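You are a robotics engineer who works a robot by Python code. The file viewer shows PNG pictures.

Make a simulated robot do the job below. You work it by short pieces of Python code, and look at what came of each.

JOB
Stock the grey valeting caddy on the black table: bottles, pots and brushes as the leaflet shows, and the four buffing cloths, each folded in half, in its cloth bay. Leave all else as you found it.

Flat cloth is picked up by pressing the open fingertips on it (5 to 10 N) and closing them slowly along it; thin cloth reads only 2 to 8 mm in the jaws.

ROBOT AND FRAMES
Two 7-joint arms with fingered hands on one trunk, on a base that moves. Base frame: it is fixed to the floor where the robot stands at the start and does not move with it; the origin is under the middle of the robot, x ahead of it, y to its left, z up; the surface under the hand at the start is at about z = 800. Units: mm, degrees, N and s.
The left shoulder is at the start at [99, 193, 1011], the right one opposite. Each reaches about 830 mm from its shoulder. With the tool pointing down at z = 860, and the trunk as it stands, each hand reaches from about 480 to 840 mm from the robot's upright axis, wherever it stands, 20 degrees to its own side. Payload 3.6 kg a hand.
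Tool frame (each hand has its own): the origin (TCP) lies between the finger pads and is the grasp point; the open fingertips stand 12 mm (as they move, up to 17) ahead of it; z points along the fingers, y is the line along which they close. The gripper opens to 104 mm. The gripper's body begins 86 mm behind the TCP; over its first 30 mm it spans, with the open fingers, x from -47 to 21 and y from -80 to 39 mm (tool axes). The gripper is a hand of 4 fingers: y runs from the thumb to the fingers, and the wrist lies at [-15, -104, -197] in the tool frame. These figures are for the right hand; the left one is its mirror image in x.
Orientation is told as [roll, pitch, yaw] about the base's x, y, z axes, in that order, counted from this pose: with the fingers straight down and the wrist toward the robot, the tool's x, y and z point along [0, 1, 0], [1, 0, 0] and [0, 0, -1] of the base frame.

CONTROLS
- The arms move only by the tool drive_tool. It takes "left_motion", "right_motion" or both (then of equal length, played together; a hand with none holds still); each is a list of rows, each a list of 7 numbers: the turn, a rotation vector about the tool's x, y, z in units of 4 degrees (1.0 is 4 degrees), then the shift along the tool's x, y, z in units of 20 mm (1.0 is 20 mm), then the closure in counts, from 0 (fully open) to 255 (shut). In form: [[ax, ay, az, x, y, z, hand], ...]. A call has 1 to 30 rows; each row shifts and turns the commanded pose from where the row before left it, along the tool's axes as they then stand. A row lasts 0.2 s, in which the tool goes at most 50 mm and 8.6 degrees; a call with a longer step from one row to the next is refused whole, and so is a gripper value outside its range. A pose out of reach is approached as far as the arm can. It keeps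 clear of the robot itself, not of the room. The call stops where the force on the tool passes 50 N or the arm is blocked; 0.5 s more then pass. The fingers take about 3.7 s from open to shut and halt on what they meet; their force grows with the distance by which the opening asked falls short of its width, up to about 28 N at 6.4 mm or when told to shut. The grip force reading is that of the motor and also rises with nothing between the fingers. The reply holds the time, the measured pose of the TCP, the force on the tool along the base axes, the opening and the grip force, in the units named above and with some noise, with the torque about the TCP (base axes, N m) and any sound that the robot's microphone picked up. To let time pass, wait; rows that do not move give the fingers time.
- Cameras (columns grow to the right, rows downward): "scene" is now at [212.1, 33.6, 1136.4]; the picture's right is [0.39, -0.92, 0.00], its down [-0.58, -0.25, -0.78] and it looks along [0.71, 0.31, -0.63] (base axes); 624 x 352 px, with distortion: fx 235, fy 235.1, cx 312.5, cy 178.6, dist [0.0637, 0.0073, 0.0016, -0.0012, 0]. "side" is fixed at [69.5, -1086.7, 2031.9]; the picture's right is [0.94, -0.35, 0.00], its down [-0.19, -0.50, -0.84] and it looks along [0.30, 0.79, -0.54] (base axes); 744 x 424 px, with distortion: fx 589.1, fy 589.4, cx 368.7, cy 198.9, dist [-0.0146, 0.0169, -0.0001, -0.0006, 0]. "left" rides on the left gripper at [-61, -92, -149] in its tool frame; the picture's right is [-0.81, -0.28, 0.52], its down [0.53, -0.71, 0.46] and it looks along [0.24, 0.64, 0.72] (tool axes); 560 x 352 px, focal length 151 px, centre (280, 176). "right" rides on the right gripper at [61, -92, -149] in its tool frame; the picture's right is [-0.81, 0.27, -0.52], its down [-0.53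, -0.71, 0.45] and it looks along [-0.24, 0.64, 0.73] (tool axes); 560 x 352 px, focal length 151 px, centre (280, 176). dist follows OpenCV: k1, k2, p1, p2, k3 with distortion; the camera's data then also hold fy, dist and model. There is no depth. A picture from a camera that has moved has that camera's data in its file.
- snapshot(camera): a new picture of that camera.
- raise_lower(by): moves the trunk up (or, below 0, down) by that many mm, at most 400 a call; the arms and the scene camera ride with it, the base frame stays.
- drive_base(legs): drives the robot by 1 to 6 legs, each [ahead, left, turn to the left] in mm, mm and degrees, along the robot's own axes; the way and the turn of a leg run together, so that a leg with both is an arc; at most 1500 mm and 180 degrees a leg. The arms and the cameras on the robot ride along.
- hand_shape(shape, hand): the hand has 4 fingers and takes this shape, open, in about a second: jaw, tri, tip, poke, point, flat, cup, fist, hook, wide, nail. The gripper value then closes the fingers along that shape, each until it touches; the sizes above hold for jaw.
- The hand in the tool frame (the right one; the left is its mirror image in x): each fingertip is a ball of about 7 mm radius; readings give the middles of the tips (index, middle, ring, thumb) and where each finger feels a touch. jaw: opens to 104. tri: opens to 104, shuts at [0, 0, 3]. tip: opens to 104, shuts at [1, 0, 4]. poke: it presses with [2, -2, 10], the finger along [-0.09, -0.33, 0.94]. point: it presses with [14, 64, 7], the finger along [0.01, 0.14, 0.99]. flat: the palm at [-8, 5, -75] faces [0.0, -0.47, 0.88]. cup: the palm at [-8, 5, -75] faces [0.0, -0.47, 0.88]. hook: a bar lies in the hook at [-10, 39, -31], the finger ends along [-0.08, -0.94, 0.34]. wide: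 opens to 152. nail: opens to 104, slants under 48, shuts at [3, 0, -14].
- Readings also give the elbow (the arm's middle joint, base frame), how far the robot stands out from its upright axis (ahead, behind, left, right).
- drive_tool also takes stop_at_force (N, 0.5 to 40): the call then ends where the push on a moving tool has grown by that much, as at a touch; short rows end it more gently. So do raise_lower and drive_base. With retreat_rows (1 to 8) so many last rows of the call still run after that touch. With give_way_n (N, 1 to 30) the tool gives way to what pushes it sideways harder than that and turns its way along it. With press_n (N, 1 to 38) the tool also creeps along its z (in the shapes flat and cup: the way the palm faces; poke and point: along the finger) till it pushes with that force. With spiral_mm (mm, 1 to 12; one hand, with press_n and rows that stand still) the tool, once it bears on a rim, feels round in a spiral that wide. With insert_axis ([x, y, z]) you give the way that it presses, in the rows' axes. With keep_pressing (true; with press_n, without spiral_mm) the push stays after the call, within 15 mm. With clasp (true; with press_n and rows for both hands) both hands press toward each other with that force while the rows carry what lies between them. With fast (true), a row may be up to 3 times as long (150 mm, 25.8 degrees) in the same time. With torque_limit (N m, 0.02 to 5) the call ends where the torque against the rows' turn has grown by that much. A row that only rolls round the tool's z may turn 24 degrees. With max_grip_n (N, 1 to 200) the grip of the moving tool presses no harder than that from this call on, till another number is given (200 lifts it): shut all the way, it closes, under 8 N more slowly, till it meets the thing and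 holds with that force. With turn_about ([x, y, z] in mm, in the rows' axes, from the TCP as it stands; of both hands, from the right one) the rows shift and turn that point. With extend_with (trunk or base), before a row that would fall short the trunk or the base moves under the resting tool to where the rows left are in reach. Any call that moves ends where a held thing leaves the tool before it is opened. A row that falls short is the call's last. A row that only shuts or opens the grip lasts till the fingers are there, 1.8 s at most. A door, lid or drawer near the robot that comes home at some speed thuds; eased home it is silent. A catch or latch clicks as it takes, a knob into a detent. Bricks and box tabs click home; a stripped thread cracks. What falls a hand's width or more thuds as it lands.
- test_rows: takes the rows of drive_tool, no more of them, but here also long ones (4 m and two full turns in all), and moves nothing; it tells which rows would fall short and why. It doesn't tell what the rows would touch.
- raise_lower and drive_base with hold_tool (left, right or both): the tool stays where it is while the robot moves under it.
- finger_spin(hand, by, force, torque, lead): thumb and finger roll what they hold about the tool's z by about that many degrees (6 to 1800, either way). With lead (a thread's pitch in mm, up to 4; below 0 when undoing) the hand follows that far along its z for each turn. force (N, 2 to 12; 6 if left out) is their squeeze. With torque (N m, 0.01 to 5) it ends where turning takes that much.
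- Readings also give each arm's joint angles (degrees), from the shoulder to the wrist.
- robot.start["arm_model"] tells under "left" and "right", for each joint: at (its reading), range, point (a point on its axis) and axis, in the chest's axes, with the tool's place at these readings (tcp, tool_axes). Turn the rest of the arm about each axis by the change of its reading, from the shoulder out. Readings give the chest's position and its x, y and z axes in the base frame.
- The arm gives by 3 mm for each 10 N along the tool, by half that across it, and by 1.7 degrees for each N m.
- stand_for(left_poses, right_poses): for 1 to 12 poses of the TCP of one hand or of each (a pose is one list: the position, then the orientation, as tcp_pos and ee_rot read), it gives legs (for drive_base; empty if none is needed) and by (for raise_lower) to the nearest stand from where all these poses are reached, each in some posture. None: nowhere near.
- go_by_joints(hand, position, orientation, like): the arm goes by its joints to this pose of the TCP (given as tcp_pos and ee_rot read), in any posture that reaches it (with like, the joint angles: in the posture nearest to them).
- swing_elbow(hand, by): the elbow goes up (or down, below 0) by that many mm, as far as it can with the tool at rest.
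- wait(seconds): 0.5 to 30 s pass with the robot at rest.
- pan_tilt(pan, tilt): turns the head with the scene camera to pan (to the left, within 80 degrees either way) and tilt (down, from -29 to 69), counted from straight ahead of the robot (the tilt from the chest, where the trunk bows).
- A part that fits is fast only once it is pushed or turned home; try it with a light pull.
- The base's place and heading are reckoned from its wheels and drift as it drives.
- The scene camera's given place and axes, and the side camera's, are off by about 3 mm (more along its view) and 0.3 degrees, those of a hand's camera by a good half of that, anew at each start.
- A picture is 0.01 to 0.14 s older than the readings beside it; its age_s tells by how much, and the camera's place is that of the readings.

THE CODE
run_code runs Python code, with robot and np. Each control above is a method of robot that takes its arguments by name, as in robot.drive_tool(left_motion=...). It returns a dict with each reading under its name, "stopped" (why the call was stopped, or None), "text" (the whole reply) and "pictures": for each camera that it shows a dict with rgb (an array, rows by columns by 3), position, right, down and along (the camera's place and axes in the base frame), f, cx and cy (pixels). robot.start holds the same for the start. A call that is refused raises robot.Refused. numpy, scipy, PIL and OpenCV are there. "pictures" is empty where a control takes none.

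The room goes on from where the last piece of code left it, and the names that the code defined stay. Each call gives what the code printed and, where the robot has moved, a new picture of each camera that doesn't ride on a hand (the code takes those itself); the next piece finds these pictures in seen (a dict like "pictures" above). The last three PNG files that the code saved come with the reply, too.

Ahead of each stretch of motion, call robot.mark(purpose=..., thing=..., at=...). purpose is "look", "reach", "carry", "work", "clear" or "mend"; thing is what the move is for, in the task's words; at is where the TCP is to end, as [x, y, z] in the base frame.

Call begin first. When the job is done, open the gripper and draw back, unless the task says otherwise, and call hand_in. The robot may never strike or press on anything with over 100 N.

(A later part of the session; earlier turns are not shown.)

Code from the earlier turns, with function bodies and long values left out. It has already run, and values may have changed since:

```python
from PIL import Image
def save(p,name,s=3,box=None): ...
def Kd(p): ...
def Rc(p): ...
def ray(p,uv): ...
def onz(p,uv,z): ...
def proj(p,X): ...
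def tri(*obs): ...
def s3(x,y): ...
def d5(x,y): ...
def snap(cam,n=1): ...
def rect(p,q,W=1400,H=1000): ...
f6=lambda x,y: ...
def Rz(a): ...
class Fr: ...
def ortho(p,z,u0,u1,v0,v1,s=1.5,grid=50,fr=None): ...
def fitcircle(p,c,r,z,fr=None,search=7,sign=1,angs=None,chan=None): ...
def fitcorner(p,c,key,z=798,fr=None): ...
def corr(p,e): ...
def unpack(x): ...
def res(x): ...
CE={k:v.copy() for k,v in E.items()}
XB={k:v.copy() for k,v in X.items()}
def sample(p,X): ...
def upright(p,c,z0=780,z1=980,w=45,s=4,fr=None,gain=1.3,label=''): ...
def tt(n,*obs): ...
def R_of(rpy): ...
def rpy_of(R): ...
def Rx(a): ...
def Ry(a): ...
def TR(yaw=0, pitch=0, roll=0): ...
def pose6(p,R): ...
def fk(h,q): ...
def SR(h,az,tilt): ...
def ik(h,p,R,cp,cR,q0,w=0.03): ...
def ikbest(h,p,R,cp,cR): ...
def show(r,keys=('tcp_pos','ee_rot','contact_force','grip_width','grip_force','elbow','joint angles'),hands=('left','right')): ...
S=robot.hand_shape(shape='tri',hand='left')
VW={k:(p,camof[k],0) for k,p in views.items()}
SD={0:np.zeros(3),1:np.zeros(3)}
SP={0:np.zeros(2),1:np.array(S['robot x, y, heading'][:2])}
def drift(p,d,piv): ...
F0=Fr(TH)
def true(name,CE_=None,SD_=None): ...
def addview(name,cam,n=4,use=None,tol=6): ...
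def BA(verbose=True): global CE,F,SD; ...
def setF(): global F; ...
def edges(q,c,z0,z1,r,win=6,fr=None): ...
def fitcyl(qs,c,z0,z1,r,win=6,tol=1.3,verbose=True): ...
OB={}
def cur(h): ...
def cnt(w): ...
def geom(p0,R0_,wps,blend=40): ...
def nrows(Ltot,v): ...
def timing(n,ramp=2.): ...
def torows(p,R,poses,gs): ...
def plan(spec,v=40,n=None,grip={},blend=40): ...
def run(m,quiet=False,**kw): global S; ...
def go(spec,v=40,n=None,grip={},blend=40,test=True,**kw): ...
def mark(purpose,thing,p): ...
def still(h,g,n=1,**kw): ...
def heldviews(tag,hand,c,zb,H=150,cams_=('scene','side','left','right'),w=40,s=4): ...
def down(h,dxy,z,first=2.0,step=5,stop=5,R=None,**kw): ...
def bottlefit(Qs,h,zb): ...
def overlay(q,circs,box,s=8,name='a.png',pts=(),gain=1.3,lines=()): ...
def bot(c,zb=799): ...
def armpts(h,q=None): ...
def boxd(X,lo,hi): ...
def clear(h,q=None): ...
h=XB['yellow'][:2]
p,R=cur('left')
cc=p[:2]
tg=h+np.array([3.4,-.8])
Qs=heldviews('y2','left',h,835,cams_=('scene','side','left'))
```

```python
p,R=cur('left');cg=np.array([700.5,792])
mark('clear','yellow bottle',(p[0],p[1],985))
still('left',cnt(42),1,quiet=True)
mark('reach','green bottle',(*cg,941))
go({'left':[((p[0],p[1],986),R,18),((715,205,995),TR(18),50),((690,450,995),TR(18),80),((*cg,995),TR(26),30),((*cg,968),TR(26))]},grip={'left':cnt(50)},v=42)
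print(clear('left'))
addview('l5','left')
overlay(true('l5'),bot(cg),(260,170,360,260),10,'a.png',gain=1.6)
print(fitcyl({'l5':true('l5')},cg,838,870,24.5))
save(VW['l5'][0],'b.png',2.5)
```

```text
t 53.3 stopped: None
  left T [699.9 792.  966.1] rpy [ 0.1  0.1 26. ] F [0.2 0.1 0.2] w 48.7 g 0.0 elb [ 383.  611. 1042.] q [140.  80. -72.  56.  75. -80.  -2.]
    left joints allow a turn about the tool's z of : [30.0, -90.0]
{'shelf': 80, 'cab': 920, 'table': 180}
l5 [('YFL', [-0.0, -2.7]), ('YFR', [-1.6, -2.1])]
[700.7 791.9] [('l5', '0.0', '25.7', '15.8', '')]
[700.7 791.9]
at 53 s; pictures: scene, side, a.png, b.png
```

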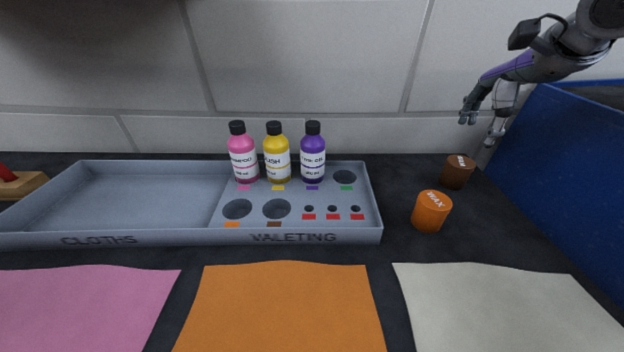

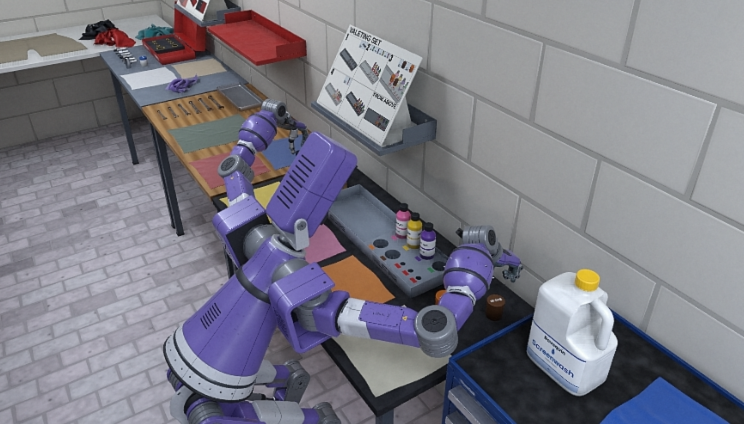

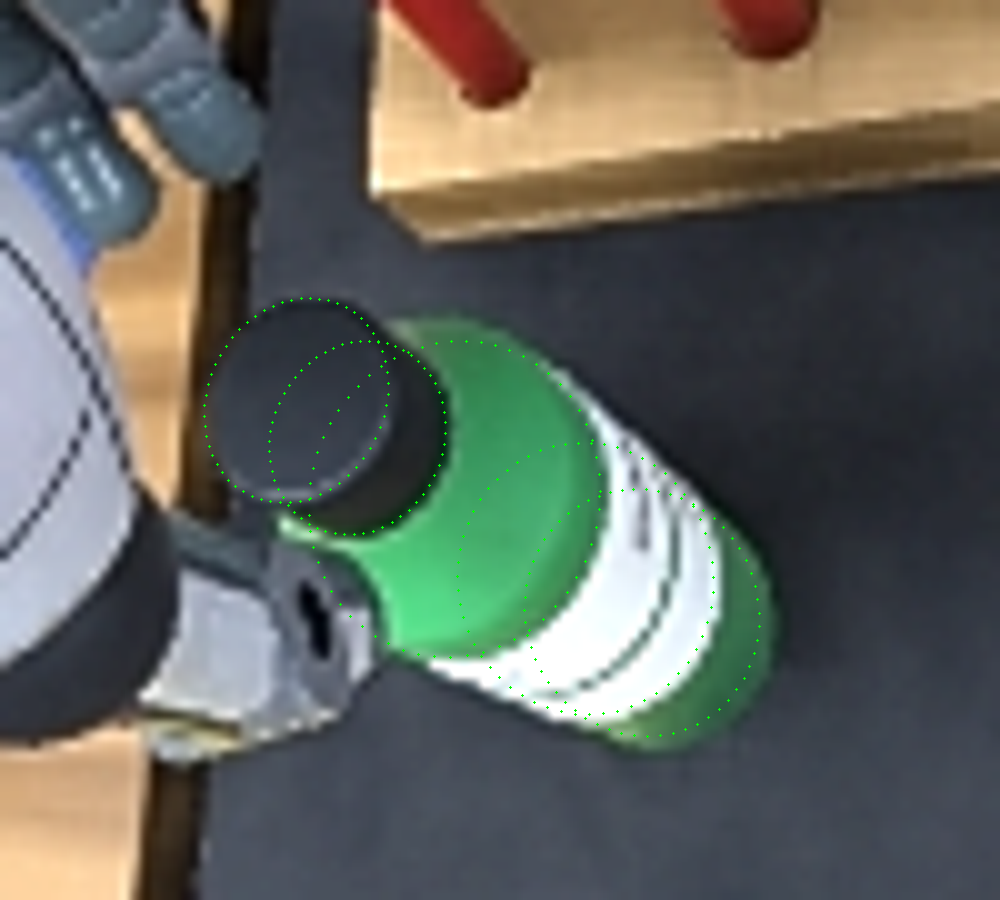

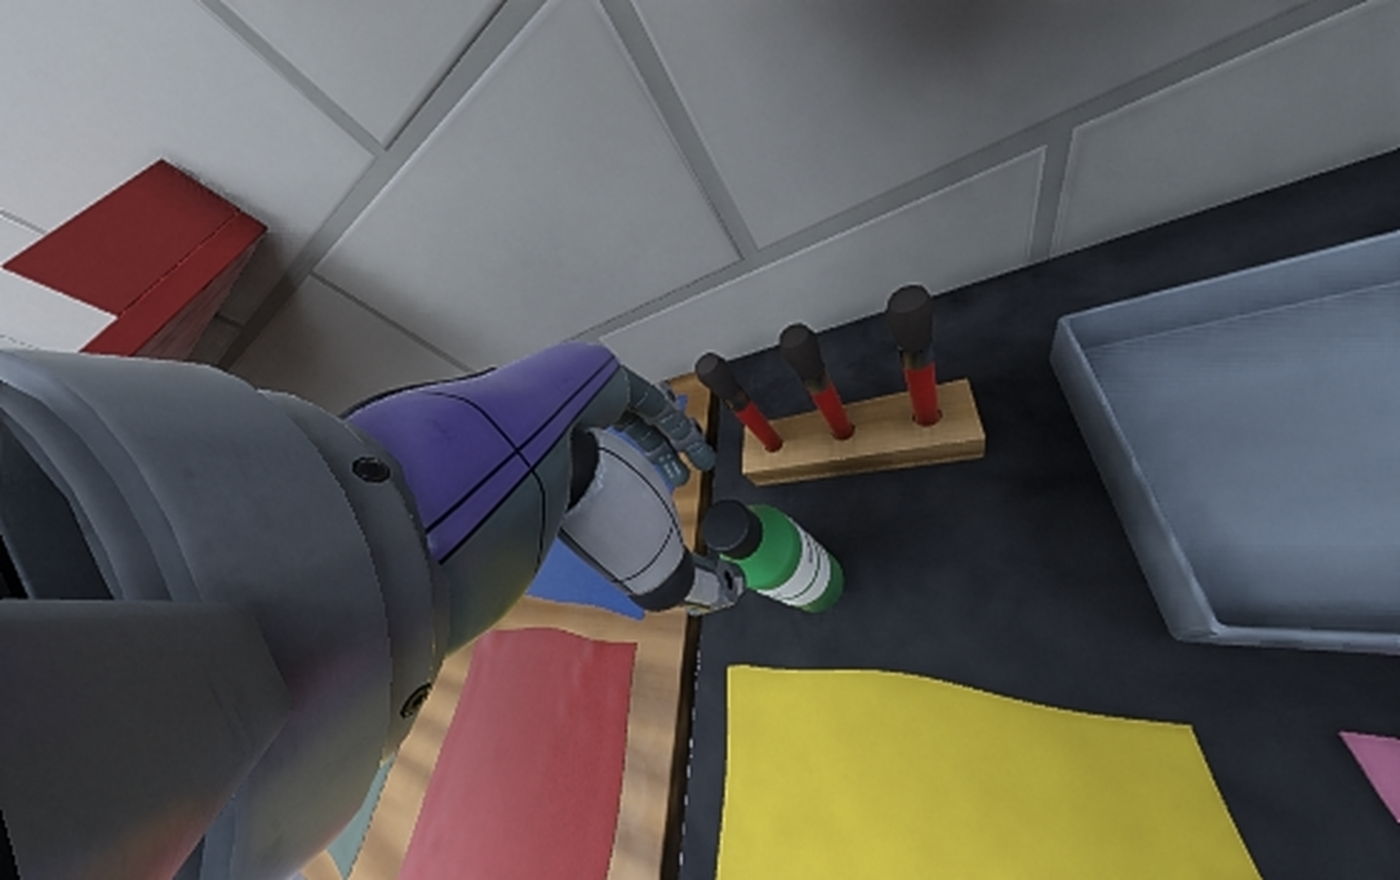

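```python
cg=np.array([698.8,791.4])
go({'left':[((*cg,941),TR(26))]},n=3,grip={'left':cnt(42)},quiet=True)
still('left',255,1,max_grip_n=16)
h=XB['green'][:2];p,_=cur('left')
assert 16<S['left_grip_width']<24
mark('carry','green bottle',(*h,946))
spec={'left':[((p[0],p[1],1008),TR(26),35),((700,300,1003),TR(10),100),((735,60,995),TR(-5),50),((*h,986),TR(-8),10),((*h,978),TR(-8))]}
go(spec,v=38,max_grip_n=16);print(clear('left'),S['left_fingertips'])
addview('s6','scene');addview('l6','left')
Qs=heldviews('g','left',h,835)
bottlefit(Qs,h,835)
```

```text
t 56.3 stopped: None
  left T [698.9 791.7 940.4] rpy [-0.2 -0.1 26.1] F [0.2 0.2 0.2] w 20.6 g 11.2 elb [ 371.  614. 1033.] q [136.  83. -73.  60.  78. -75.  -0.]
    left_mean force : [0.29, 0.12, 0.36]
    left_touch : [[-7.2, 11.7, 3.8], [6.1, 9.2, 3.9], None, [-0.6, -15.6, 2.8]]
    right_mean force : [-0.22, -0.09, 0.2]
    left joints allow a turn about the tool's z of : [30.0, -100.0]
t 62.0 stopped: None
  left T [826.4  52.9 979.2] rpy [-0.2 -0.1 -7.8] F [ 0.5 -0.2 -2.1] w 17.4 g 15.7 elb [ 611.  339. 1106.] q [144.  11. -83.  80.  72. -85.  62.]
    left_touch : [[-7.6, 11.6, 3.3], [5.6, 9.1, 5.1], None, [-1.3, -14.9, 3.3]]
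    left joints allow a turn about the tool's z of : [90.0, -70.0]
{'shelf': 52, 'cab': 426, 'table': 243} [[-8.7, 15.5, 4.4], [8.0, 12.4, 5.0], [24.8, -3.9, -65.7], [-0.4, -20.4, 3.1]]
s6 [('OFL', [-0.1, -0.2]), ('OFR', [0.2, 0.0]), ('PFR', [-0.3, -0.1]), ('WFL', [0.4, -0.0]), ('WFR', [-0.6, 0.2]), ('b1', [-0.0, 0.1]), ('b2', [0.1, 0.1]), ('b3', [0.1, 0.0]), ('brown', [0.0, -0.0]), ('orange', [0.0, 0.1])]
l6 [('b1', [0.1, 2.3]), ('b2', [0.2, 2.1]), ('b3', [0.1, 1.7]), ('brown', [0.3, 2.7]), ('orange', [0.4, 3.3])]
scene [-0.2 -1. ] ['4.3(r24.5 g3)', '4.6(r24.2 g7)', '4.0(r24.2 g2)']
side [ 0.8 -0.7] ['0.6(r19.8 g2)', '2.8(r24.6 g5)', '3.2(r24.4 g5)']
left [ 0.4 -0.9] ['3.4(r25.4 g15)', '3.2(r25.6 g16)', '2.9(r25.7 g19)']
right [ 0.9 -0.4] ['2.2(r24.0 g5)', '-3.3(r29.7 g0)', '-3.3(r29.7 g0)']
at 62 s; pictures: scene, side, b.png
```

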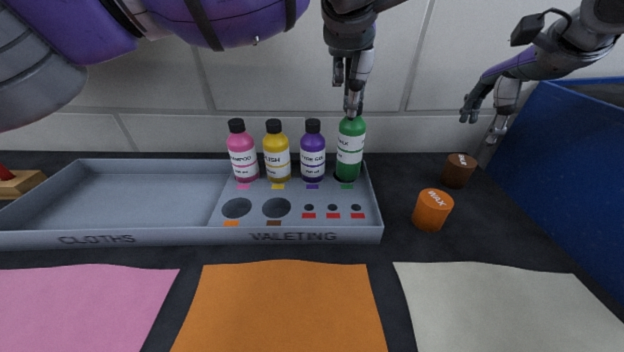

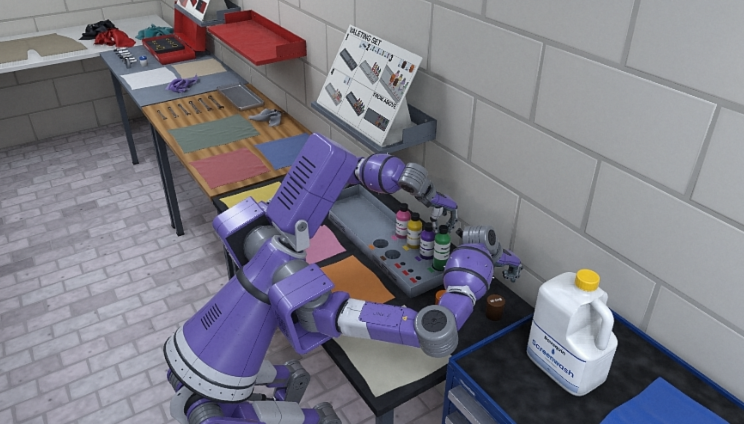

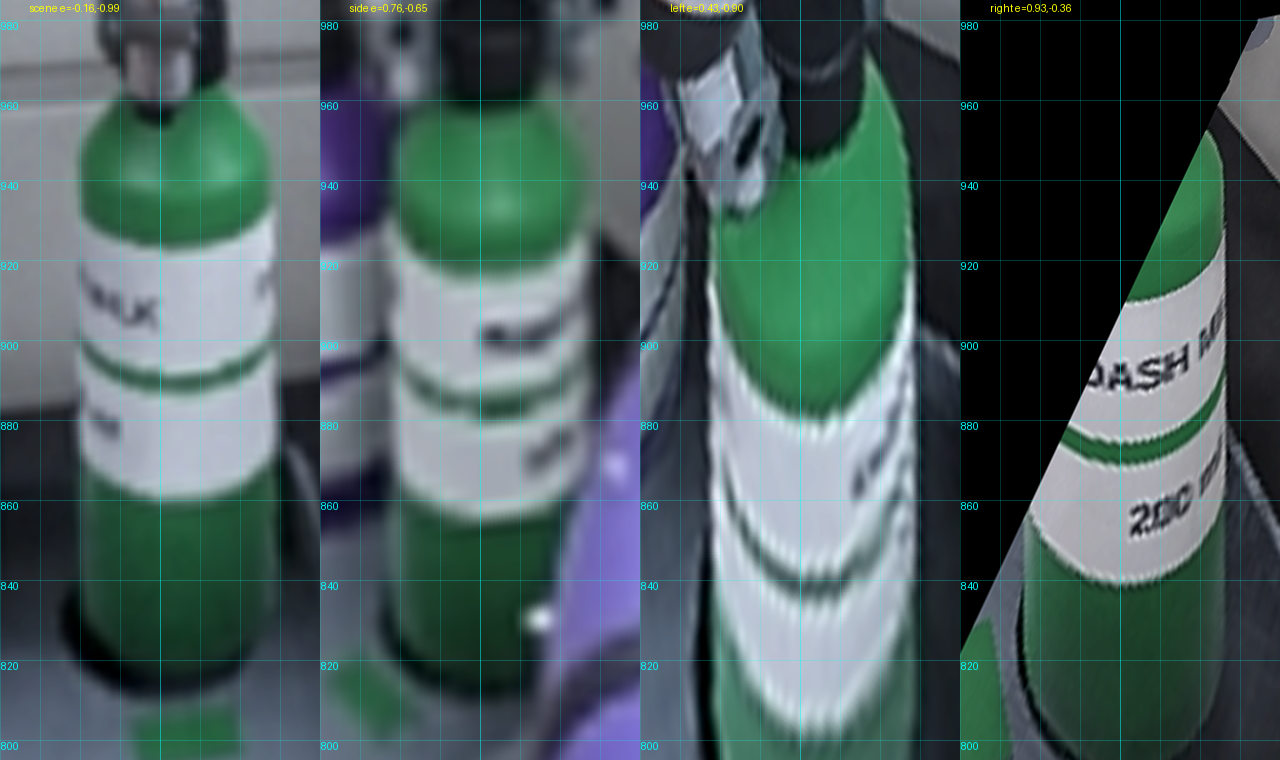

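```python
down('left',(-0.5,4.6),940,first=1,stop=4)
```

```text
t 64.4 stopped: stopped in row 9 (left hand): the force on the tool changed by as much as was asked; the commanded pose now lies on the row's line, as far along as the tool got
  left T [826.1  57.  946.5] rpy [-0.2 -0.1 -7.8] F [ 0.3 -0.3 -1.7] w 17.4 g 16.1 elb [ 615.  349. 1087.] q [141.  12. -84.  84.  69. -84.  64.]
    left_touch : [[-7.5, 12.0, 4.5], [4.7, 8.8, 5.4], None, [-0.9, -15.0, 3.7]]
    left joints allow a turn about the tool's z of : [100.0, -80.0]
    stopped in row 9 (left hand) : the force on the tool changed by as much as was asked; the commanded pose now lies on the row's line, as far along as the tool got
at 64 s; pictures: scene, side
```

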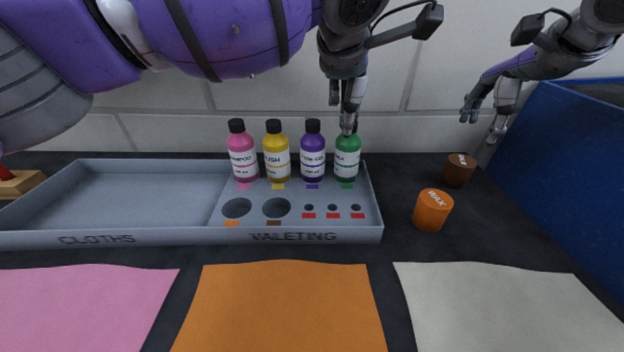

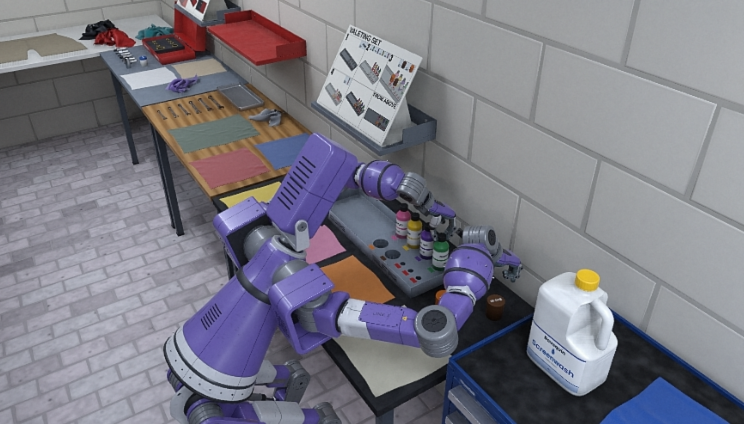

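```python
BR={'bR':np.array([809.,694]),'bM':np.array([808.5,752]),'bL':np.array([808.,810])}
Qb={k:true(k) for k in('sc','pl','side','l3','l5','pright')}
for n in BR:
    print(n);lo=fitcyl(Qb,BR[n],838,858,7,win=4,tol=1.2);hi=fitcyl(Qb,BR[n],870,890,7,win=4,tol=1.2)
    BR[n]=(lo+hi)/2
Image.fromarray(np.hstack([upright(Qb[k],BR[n],800,970,w=22,s=5,fr=F0,label=k+n) for n,ks in (('bR',('sc','l5','l3','pright')),('bM',('sc','l5')),('bL',('sc','l5'))) for k in ks])).save('a.png')
```

```text
bR
[809.3 691.9] [('sc', '-0.4', '8.4', '1.7', 'X'), ('pl', '-1.6', '6.2', '1.2', ''), ('side', '0.3', '7.7', '1.5', ''), ('l3', '0.1', '7.5', '3.6', ''), ('l5', '0.6', '7.4', '3.3', ''), ('pright', '0.9', '7.9', '9.2', '')]
[809.2 691.7] [('sc', '0.3', '7.5', '6.4', ''), ('pl', '-0.3', '6.5', '3.5', ''), ('side', '0.6', '9.2', '1.4', 'X'), ('l3', '0.8', '8.6', '4.1', 'X'), ('l5', '2.0', '8.2', '5.5', ''), ('pright', '-0.1', '7.9', '2.6', '')]
bM
[808.3 752.1] [('sc', '1.0', '7.8', '1.7', ''), ('pl', '-0.5', '7.3', '1.1', ''), ('side', '1.4', '7.6', '3.3', ''), ('l3', '-2.8', '8.0', '2.1', ''), ('l5', '1.4', '6.6', '2.1', ''), ('pright', '-0.4', '6.0', '4.2', '')]
[808.7 752.6] [('sc', '0.6', '7.4', '6.7', ''), ('pl', '1.0', '6.6', '3.6', ''), ('side', '0.6', '8.2', '1.3', ''), ('l3', '-1.2', '7.8', '0.8', ''), ('l5', '1.7', '8.5', '4.0', 'X'), ('pright', '-0.8', '6.2', '3.9', '')]
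bL
[808.7 811.7] [('sc', '1.5', '4.5', '4.0', 'X'), ('pl', '-1.4', '4.6', '2.3', 'X'), ('side', '0.1', '7.7', '1.9', ''), ('l3', '-2.6', '8.2', '7.9', ''), ('l5', '-0.0', '7.4', '4.4', ''), ('pright', '-2.3', '5.5', '3.4', 'X')]
[808.2 811.5] [('sc', '0.6', '7.4', '6.7', ''), ('pl', '0.4', '9.4', '2.7', 'X'), ('side', '0.1', '7.1', '3.0', ''), ('l3', '2.5', '8.5', '8.7', 'X'), ('l5', '3.0', '8.0', '2.0', ''), ('pright', '0.1', '3.1', '0.1', 'X')]
at 64 s; pictures: a.png
```

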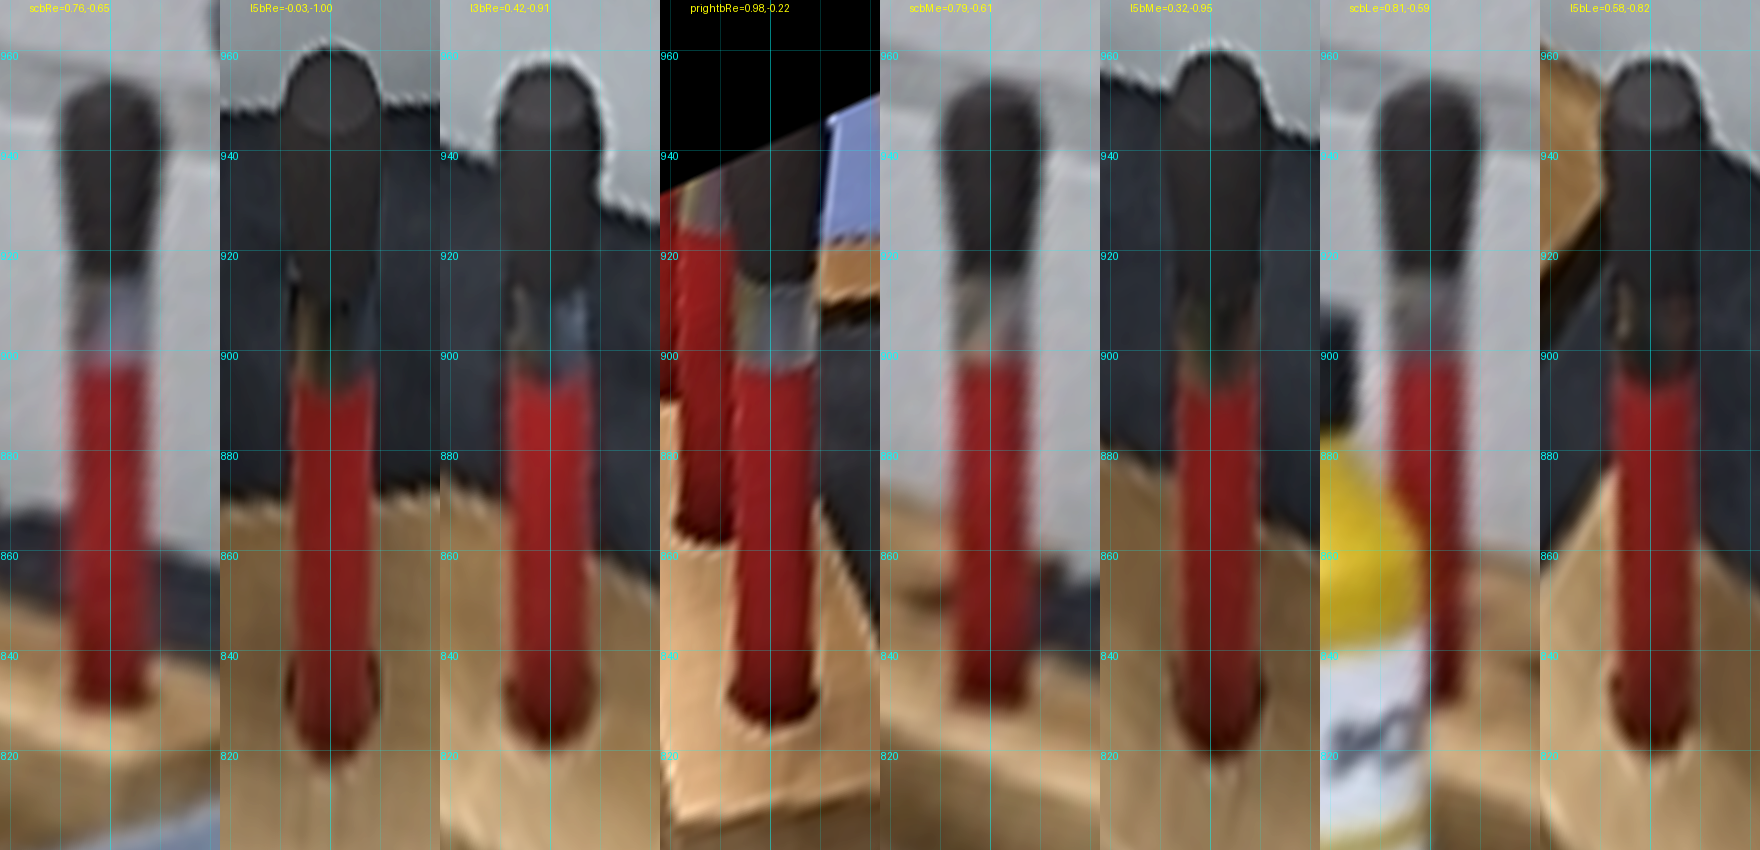

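```python
Image.fromarray(np.hstack([upright(true('pleft'),(822.7,256.8),940,1200,w=130,s=3,fr=F0),upright(true('yside'),(792.7,189.1),940,1260,w=170,s=3*260/320,fr=F0)[:780]])).save('a.png')
o=fitcircle(true('r3'),OB['brownP'],25.5,855,fr=F0,search=4,sign=-1,chan=[1,0,-1]);print(o)
o=fitcircle(true('r3'),OB['orangeP'],25.5,855,fr=F0,search=4,sign=-1,chan=[1,0,-1]);print(o)
p,R=cur('left');cb=np.array([845.3,-184.6])
mark('clear','green bottle',(p[0],p[1],985))
still('left',cnt(42),1,quiet=True)
mark('reach','brown pot',(*cb,847))
go({'left':[((p[0],p[1],986),R,18),((715,110,995),TR(-5),60),((690,490,995),TR(0,-8))],'right':[((*cb,847),TR(-5))]},grip={'left':cnt(42),'right':cnt(68)})
print(S['right_fingertips'])
overlay(corr(drift(snap('right',3),SD[1],SP[1]),CE['right']),[(cb,855,25.5)],(230,150,330,260),8,'b.png',gain=1.8)
```

```text
(array([ 845.6, -186. ]), np.float64(26.0928481986053), np.float64(0.2525623545771367))
(array([729.9, -90.4]), np.float64(26.319657456783766), np.float64(0.009329101456581057))
t 69.5 stopped: None
  left T [689.8 490.2 997. ] rpy [ 0.2 -7.8 -0.1] F [ 0.3 -0.2  0.3] w 41.8 g 0.1 elb [ 339.  619. 1028.] q [140.  89. -69. 118.  85. -81.  29.]
  right T [ 844.7 -185.4  847. ] rpy [-0.1  0.1 -4.8] F [-0.1 -0.1  0.3] w 68.1 g 0.0 elb [ 493. -339. 1014.] q [ 128.   62.  -84.   98. -114.   69. -135.]
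    left joints allow a turn about the tool's z of : [130.0, -70.0]
    right joints allow a turn about the tool's z of : [130.0, -20.0]
[[9.0, 40.7, 4.8], [-8.9, 41.1, 3.1], [-25.7, -6.6, -54.6], [-0.1, -41.8, 2.7]]
at 69 s; pictures: scene, side, a.png, b.png
```

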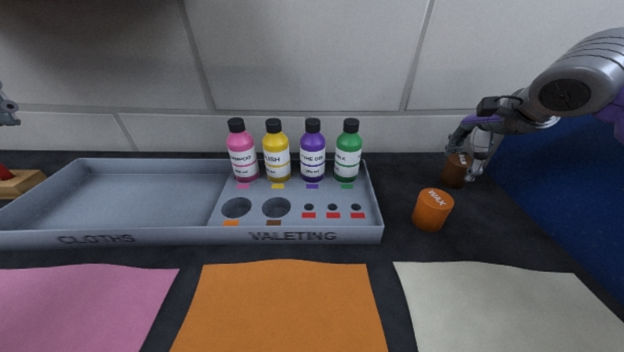

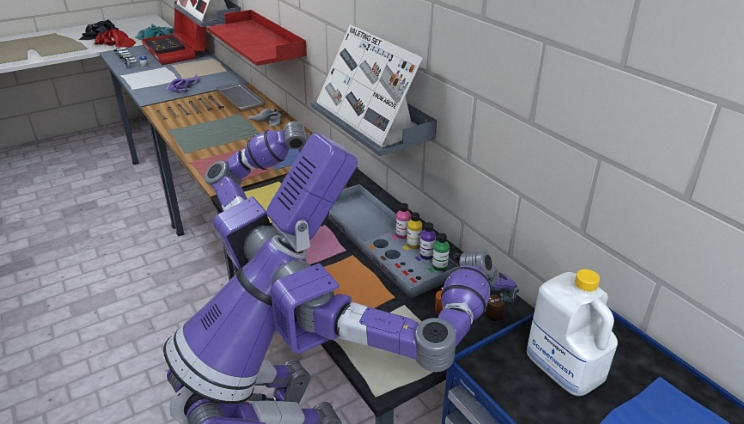

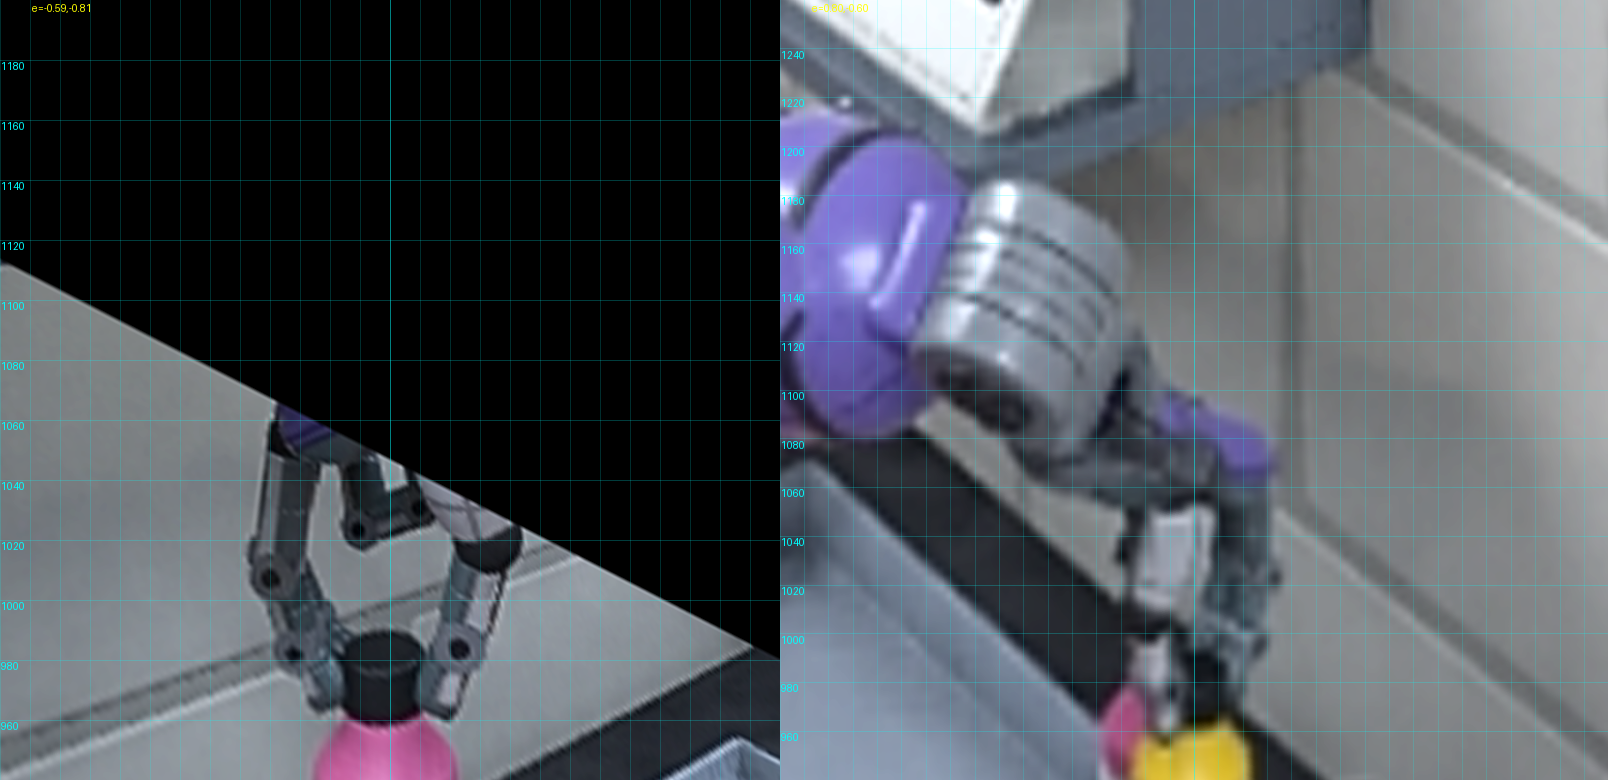

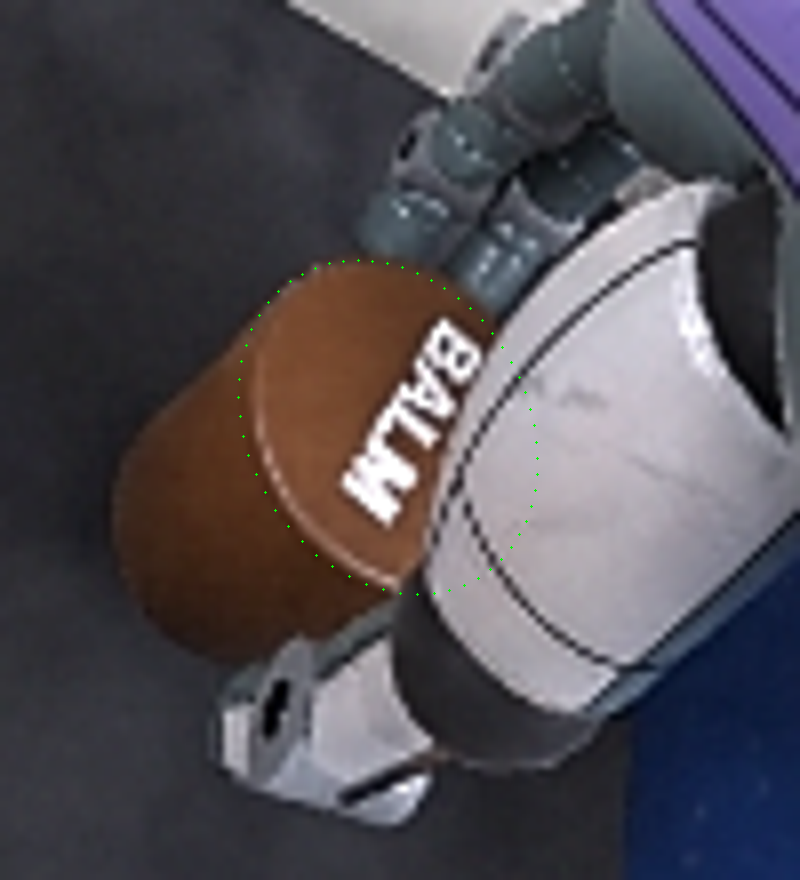

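```python
still('right',255,1,max_grip_n=14)
assert 42<S['right_grip_width']<54
h=XB['brown'][:2];p,_=cur('right')
mark('carry','brown pot',(*h,852))
go({'right':[((p[0],p[1],918),TR(-5),35),((722,-40,915),TR(15),60),((725,120,905),TR(42),30),((*h,898),TR(52),10),((*h,884),TR(52))]},v=35,max_grip_n=14)
print(S['right_fingertips'])
Qs=heldviews('br','right',h,836,H=100)
def potfit(Qs,h,zb):
    for k,q in Qs.items():
        o=[]
        for z0,z1 in((zb+3,zb+16),(zb+16,zb+32)):
            e,off,r,g=edges(q,h,z0,z1,25,win=5);o.append('%.1f(r%.1f g%.0f)'%(off,r,g))
        print(k,e,o)
potfit(Qs,h,836)
```

```text
t 71.4 stopped: None
  right T [ 844.8 -184.9  846.9] rpy [-0.1  0.1 -4.8] F [-0.5  0.1  0.3] w 42.0 g 13.7 elb [ 493. -338. 1014.] q [ 128.   62.  -84.   98. -114.   69. -135.]
    left_mean force : [0.28, -0.13, 0.27]
    right_mean force : [-0.08, -0.11, 0.34]
    right_touch : [[7.9, 23.2, 2.2], [-8.0, 22.5, 3.1], None, [0.1, -26.7, 0.7]]
    right joints allow a turn about the tool's z of : [130.0, -20.0]
Traceback (most recent call last):
  File "code35", line 3, in <module>
    assert 42<S['right_grip_width']<54
           ^^^^^^^^^^^^^^^^^^^^^^^^^^^
AssertionError
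at 71 s; pictures: scene, side
```

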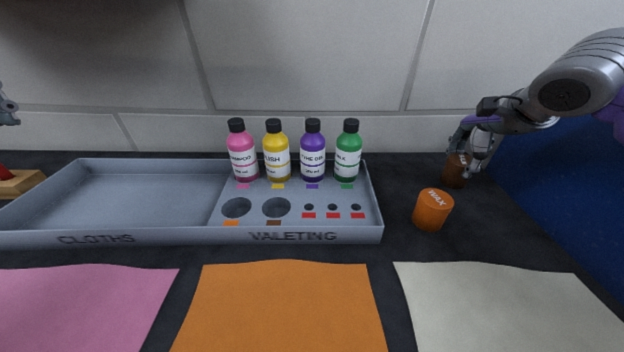

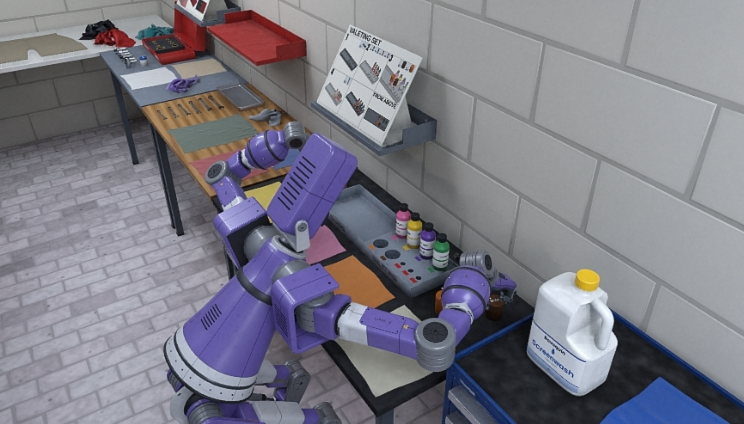

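```python
h=XB['brown'][:2];p,_=cur('right')
mark('carry','brown pot',(*h,852))
go({'right':[((p[0],p[1],918),TR(-5),35),((722,-40,915),TR(15),60),((725,120,905),TR(42),30),((*h,898),TR(52),10),((*h,885),TR(52))]},v=35,max_grip_n=14)
print(S['right_fingertips'])
Qs=heldviews('br','right',h,836,H=100)
def potfit(Qs,h,zb):
    for k,q in Qs.items():
        o=[]
        for z0,z1 in((zb+3,zb+16),(zb+16,zb+32)):
            e,off,r,g=edges(q,h,z0,z1,25,win=5);o.append('%.1f(r%.1f g%.0f)'%(off,r,g))
        print(k,e,o)
potfit(Qs,h,836)
```

```text
t 75.0 stopped: None
  right T [732.9 183.9 885.6] rpy [ 0.2  0.  51.8] F [-0.2 -0.1 -0.8] w 40.9 g 13.5 elb [ 612. -185. 1034.] q [ 131.   26.  -81.  106. -103.   67. -147.]
    right_touch : [[7.2, 22.7, 3.1], [-8.2, 22.6, 4.3], None, [-0.3, -26.1, 2.5]]
    right joints allow a turn about the tool's z of : [170.0, -10.0]
[[9.9, 27.6, 4.3], [-8.4, 25.9, 3.7], [-24.3, -4.5, -65.9], [-0.4, -30.6, 2.4]]
scene [ 0.2 -1. ] ['1.2(r22.8 g2)', '0.3(r23.5 g4)']
side [ 0.8 -0.6] ['0.4(r23.0 g2)', '3.2(r25.0 g3)']
left [-0.8 -0.5] ['-0.1(r23.5 g4)', '-1.4(r25.2 g4)']
right [ 0.3 -0.9] ['0.3(r22.1 g4)', '1.3(r23.5 g4)']
at 75 s; pictures: scene, side, b.png
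```

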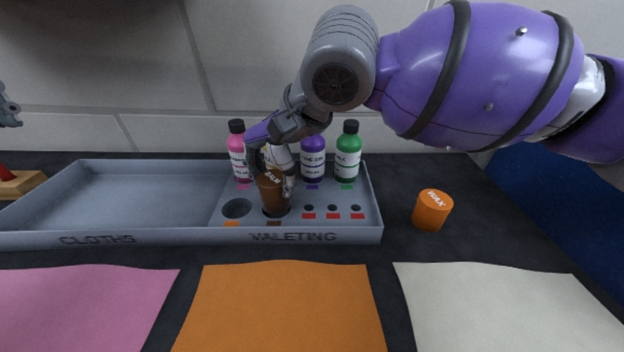

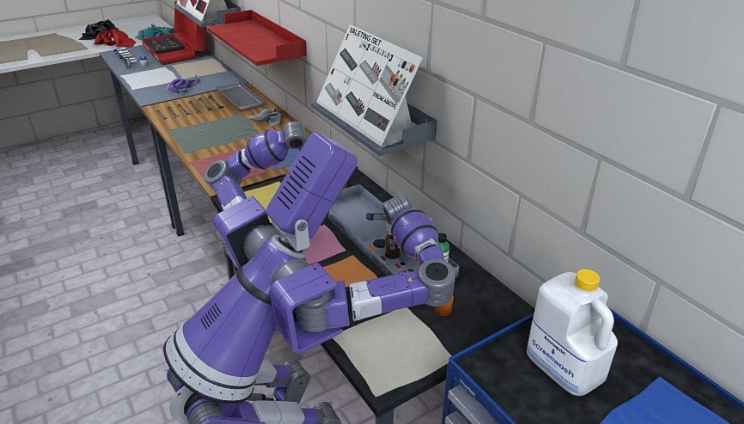

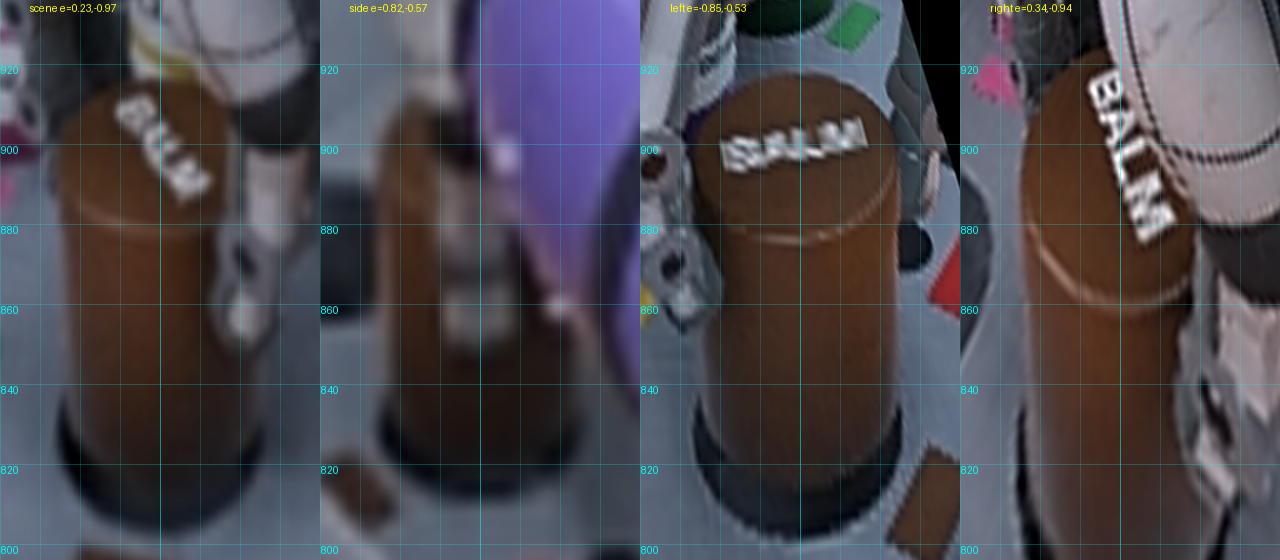

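```python
down('right',(-0.6,1.1),847,first=2,stop=4)
```

```text
t 77.7 stopped: stopped in row 9 (right hand): the force on the tool changed by as much as was asked; the commanded pose now lies on the row's line, as far along as the tool got
  right T [732.2 185.5 849.4] rpy [ 0.2 -0.2 51.8] F [-0.1 -0.4  0.8] w 40.9 g 13.4 elb [ 613. -186. 1014.] q [ 127.   26.  -83.  108. -108.   64. -146.]
    right_touch : [[6.8, 22.1, 4.2], [-7.8, 22.1, 3.2], None, [-0.2, -26.6, 1.8]]
    right joints allow a turn about the tool's z of : [170.0, -10.0]
    stopped in row 9 (right hand) : the force on the tool changed by as much as was asked; the commanded pose now lies on the row's line, as far along as the tool got
at 78 s; pictures: scene, side
```

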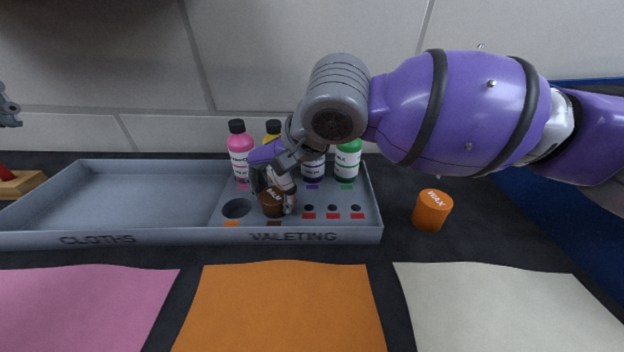

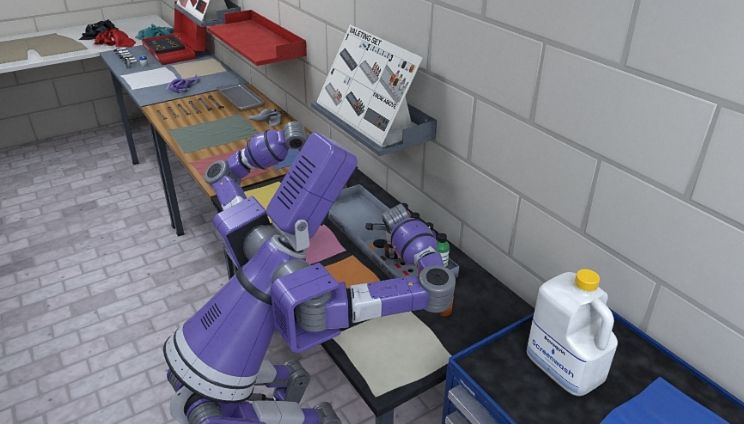

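```python
p,R=cur('right');co=np.array([730.4,-90.])
mark('clear','brown pot',(p[0],p[1],890))
still('right',cnt(59),1,quiet=True)
mark('reach','orange pot',(*co,847))
go({'right':[((p[0],p[1],895),R,18),((712,60,900),TR(35),50),((*co,898),TR(15),25),((*co,847),TR(15))]},grip={'right':([0,.25,.5,1],[cnt(59),cnt(59),cnt(67),cnt(67)])})
still('right',255,1,max_grip_n=14)
assert 38<S['right_grip_width']<54
h=XB['orange'][:2];p,_=cur('right')
mark('carry','orange pot',(*h,850))
go({'right':[((p[0],p[1],924),TR(15),35),((720,80,924),TR(42),60),((*h,922),TR(64),12),((*h,884),TR(64))]},v=35,max_grip_n=14)
print(S['right_fingertips'])
Qs=heldviews('or','right',h,836,H=100);potfit(Qs,h,836)
```

```text
t 81.7 stopped: None
  right T [731.1 -90.4 847.2] rpy [-0.3 -0.4 15.2] F [-0.1  0.1  0.3] w 67.0 g 0.1 elb [ 457. -360. 1011.] q [ 125.   70.  -81.  127. -113.   69. -134.]
    right joints allow a turn about the tool's z of : [320.0, -20.0]
t 83.4 stopped: None
  right T [731.3 -90.5 846.7] rpy [-0.3 -0.3 15.2] F [0.  0.1 0.2] w 43.5 g 13.9 elb [ 457. -360. 1011.] q [ 125.   70.  -81.  127. -113.   69. -134.]
    left_mean force : [0.14, -0.12, 0.1]
    right_mean force : [-0.01, -0.03, 0.17]
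    right_touch : [[8.0, 23.6, 2.4], [-7.1, 24.6, 2.5], None, [-0.5, -26.4, 0.0]]
    right joints allow a turn about the tool's z of : [320.0, -20.0]
t 86.8 stopped: None
  right T [731.  254.8 885. ] rpy [ 0.5 -0.1 64. ] F [-0.3 -0.  -0.8] w 42.9 g 13.6 elb [ 628. -122. 1027.] q [ 129.   14.  -80.   94.  -99.   65. -161.]
    right_touch : [[8.8, 24.0, 1.9], [-7.2, 22.9, 2.5], None, [1.4, -25.1, 0.5]]
    right joints allow a turn about the tool's z of : [120.0, 0.0]
[[9.6, 28.2, 4.2], [-8.6, 26.8, 4.4], [-24.8, -5.3, -65.2], [0.9, -30.1, 3.0]]
scene [ 0.4 -0.9] ['-2.1(r25.5 g3)', '-0.7(r26.5 g3)']
side [ 0.8 -0.6] ['-2.6(r23.4 g2)', '-2.1(r23.9 g2)']
left [-0.8 -0.7] ['-0.5(r25.7 g3)', '0.0(r25.2 g5)']
right [ 0.5 -0.9] ['-2.2(r25.2 g8)', '-2.1(r25.1 g9)']
at 87 s; pictures: scene, side, b.png
```

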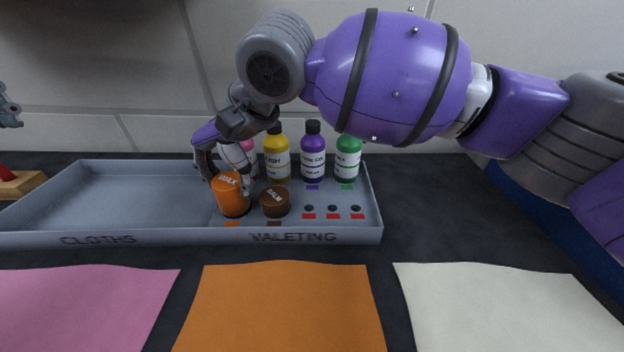

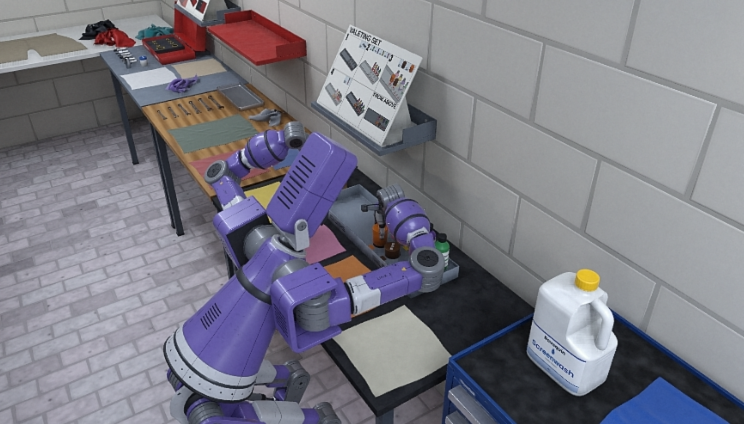

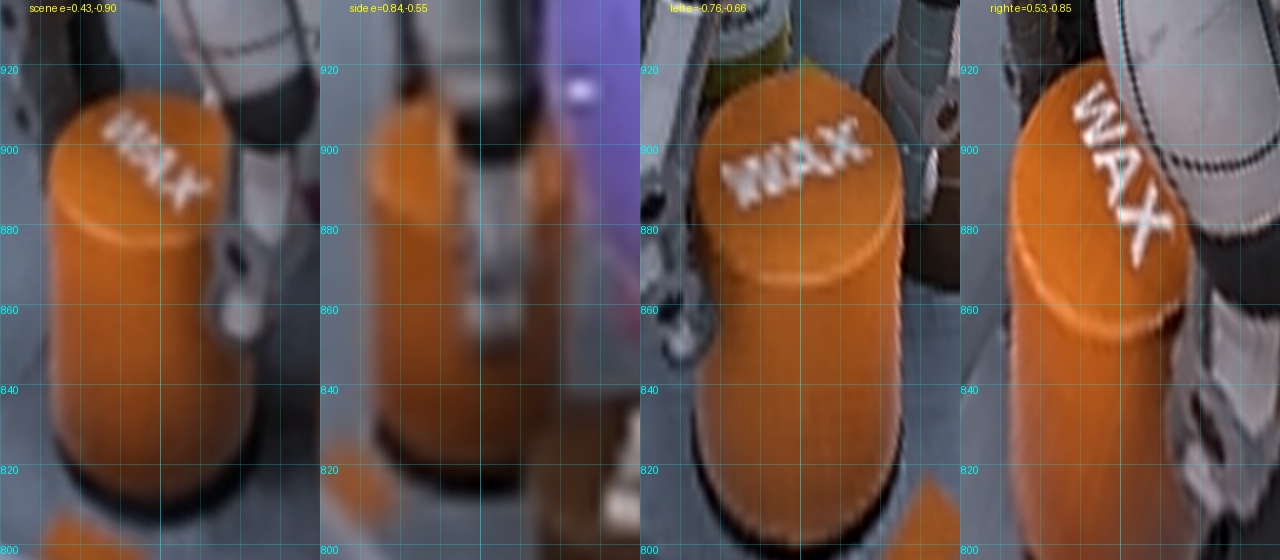

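```python
down('right',(1.5,-1.6),846,first=1.5,stop=4)
```

```text
t 89.4 stopped: stopped in row 9 (right hand): the force on the tool changed by as much as was asked; the commanded pose now lies on the row's line, as far along as the tool got
  right T [732.4 252.6 850.8] rpy [ 0.5 -0.2 63.9] F [-0.2 -0.4  0.8] w 42.6 g 14.0 elb [ 628. -127. 1012.] q [ 126.   15.  -83.   95. -102.   61. -161.]
    right_touch : [[7.3, 23.2, 1.8], [-7.4, 23.1, 2.3], None, [-0.5, -25.7, 1.5]]
    right joints allow a turn about the tool's z of : [120.0, 0.0]
    stopped in row 9 (right hand) : the force on the tool changed by as much as was asked; the commanded pose now lies on the row's line, as far along as the tool got
at 89 s; pictures: scene, side
```

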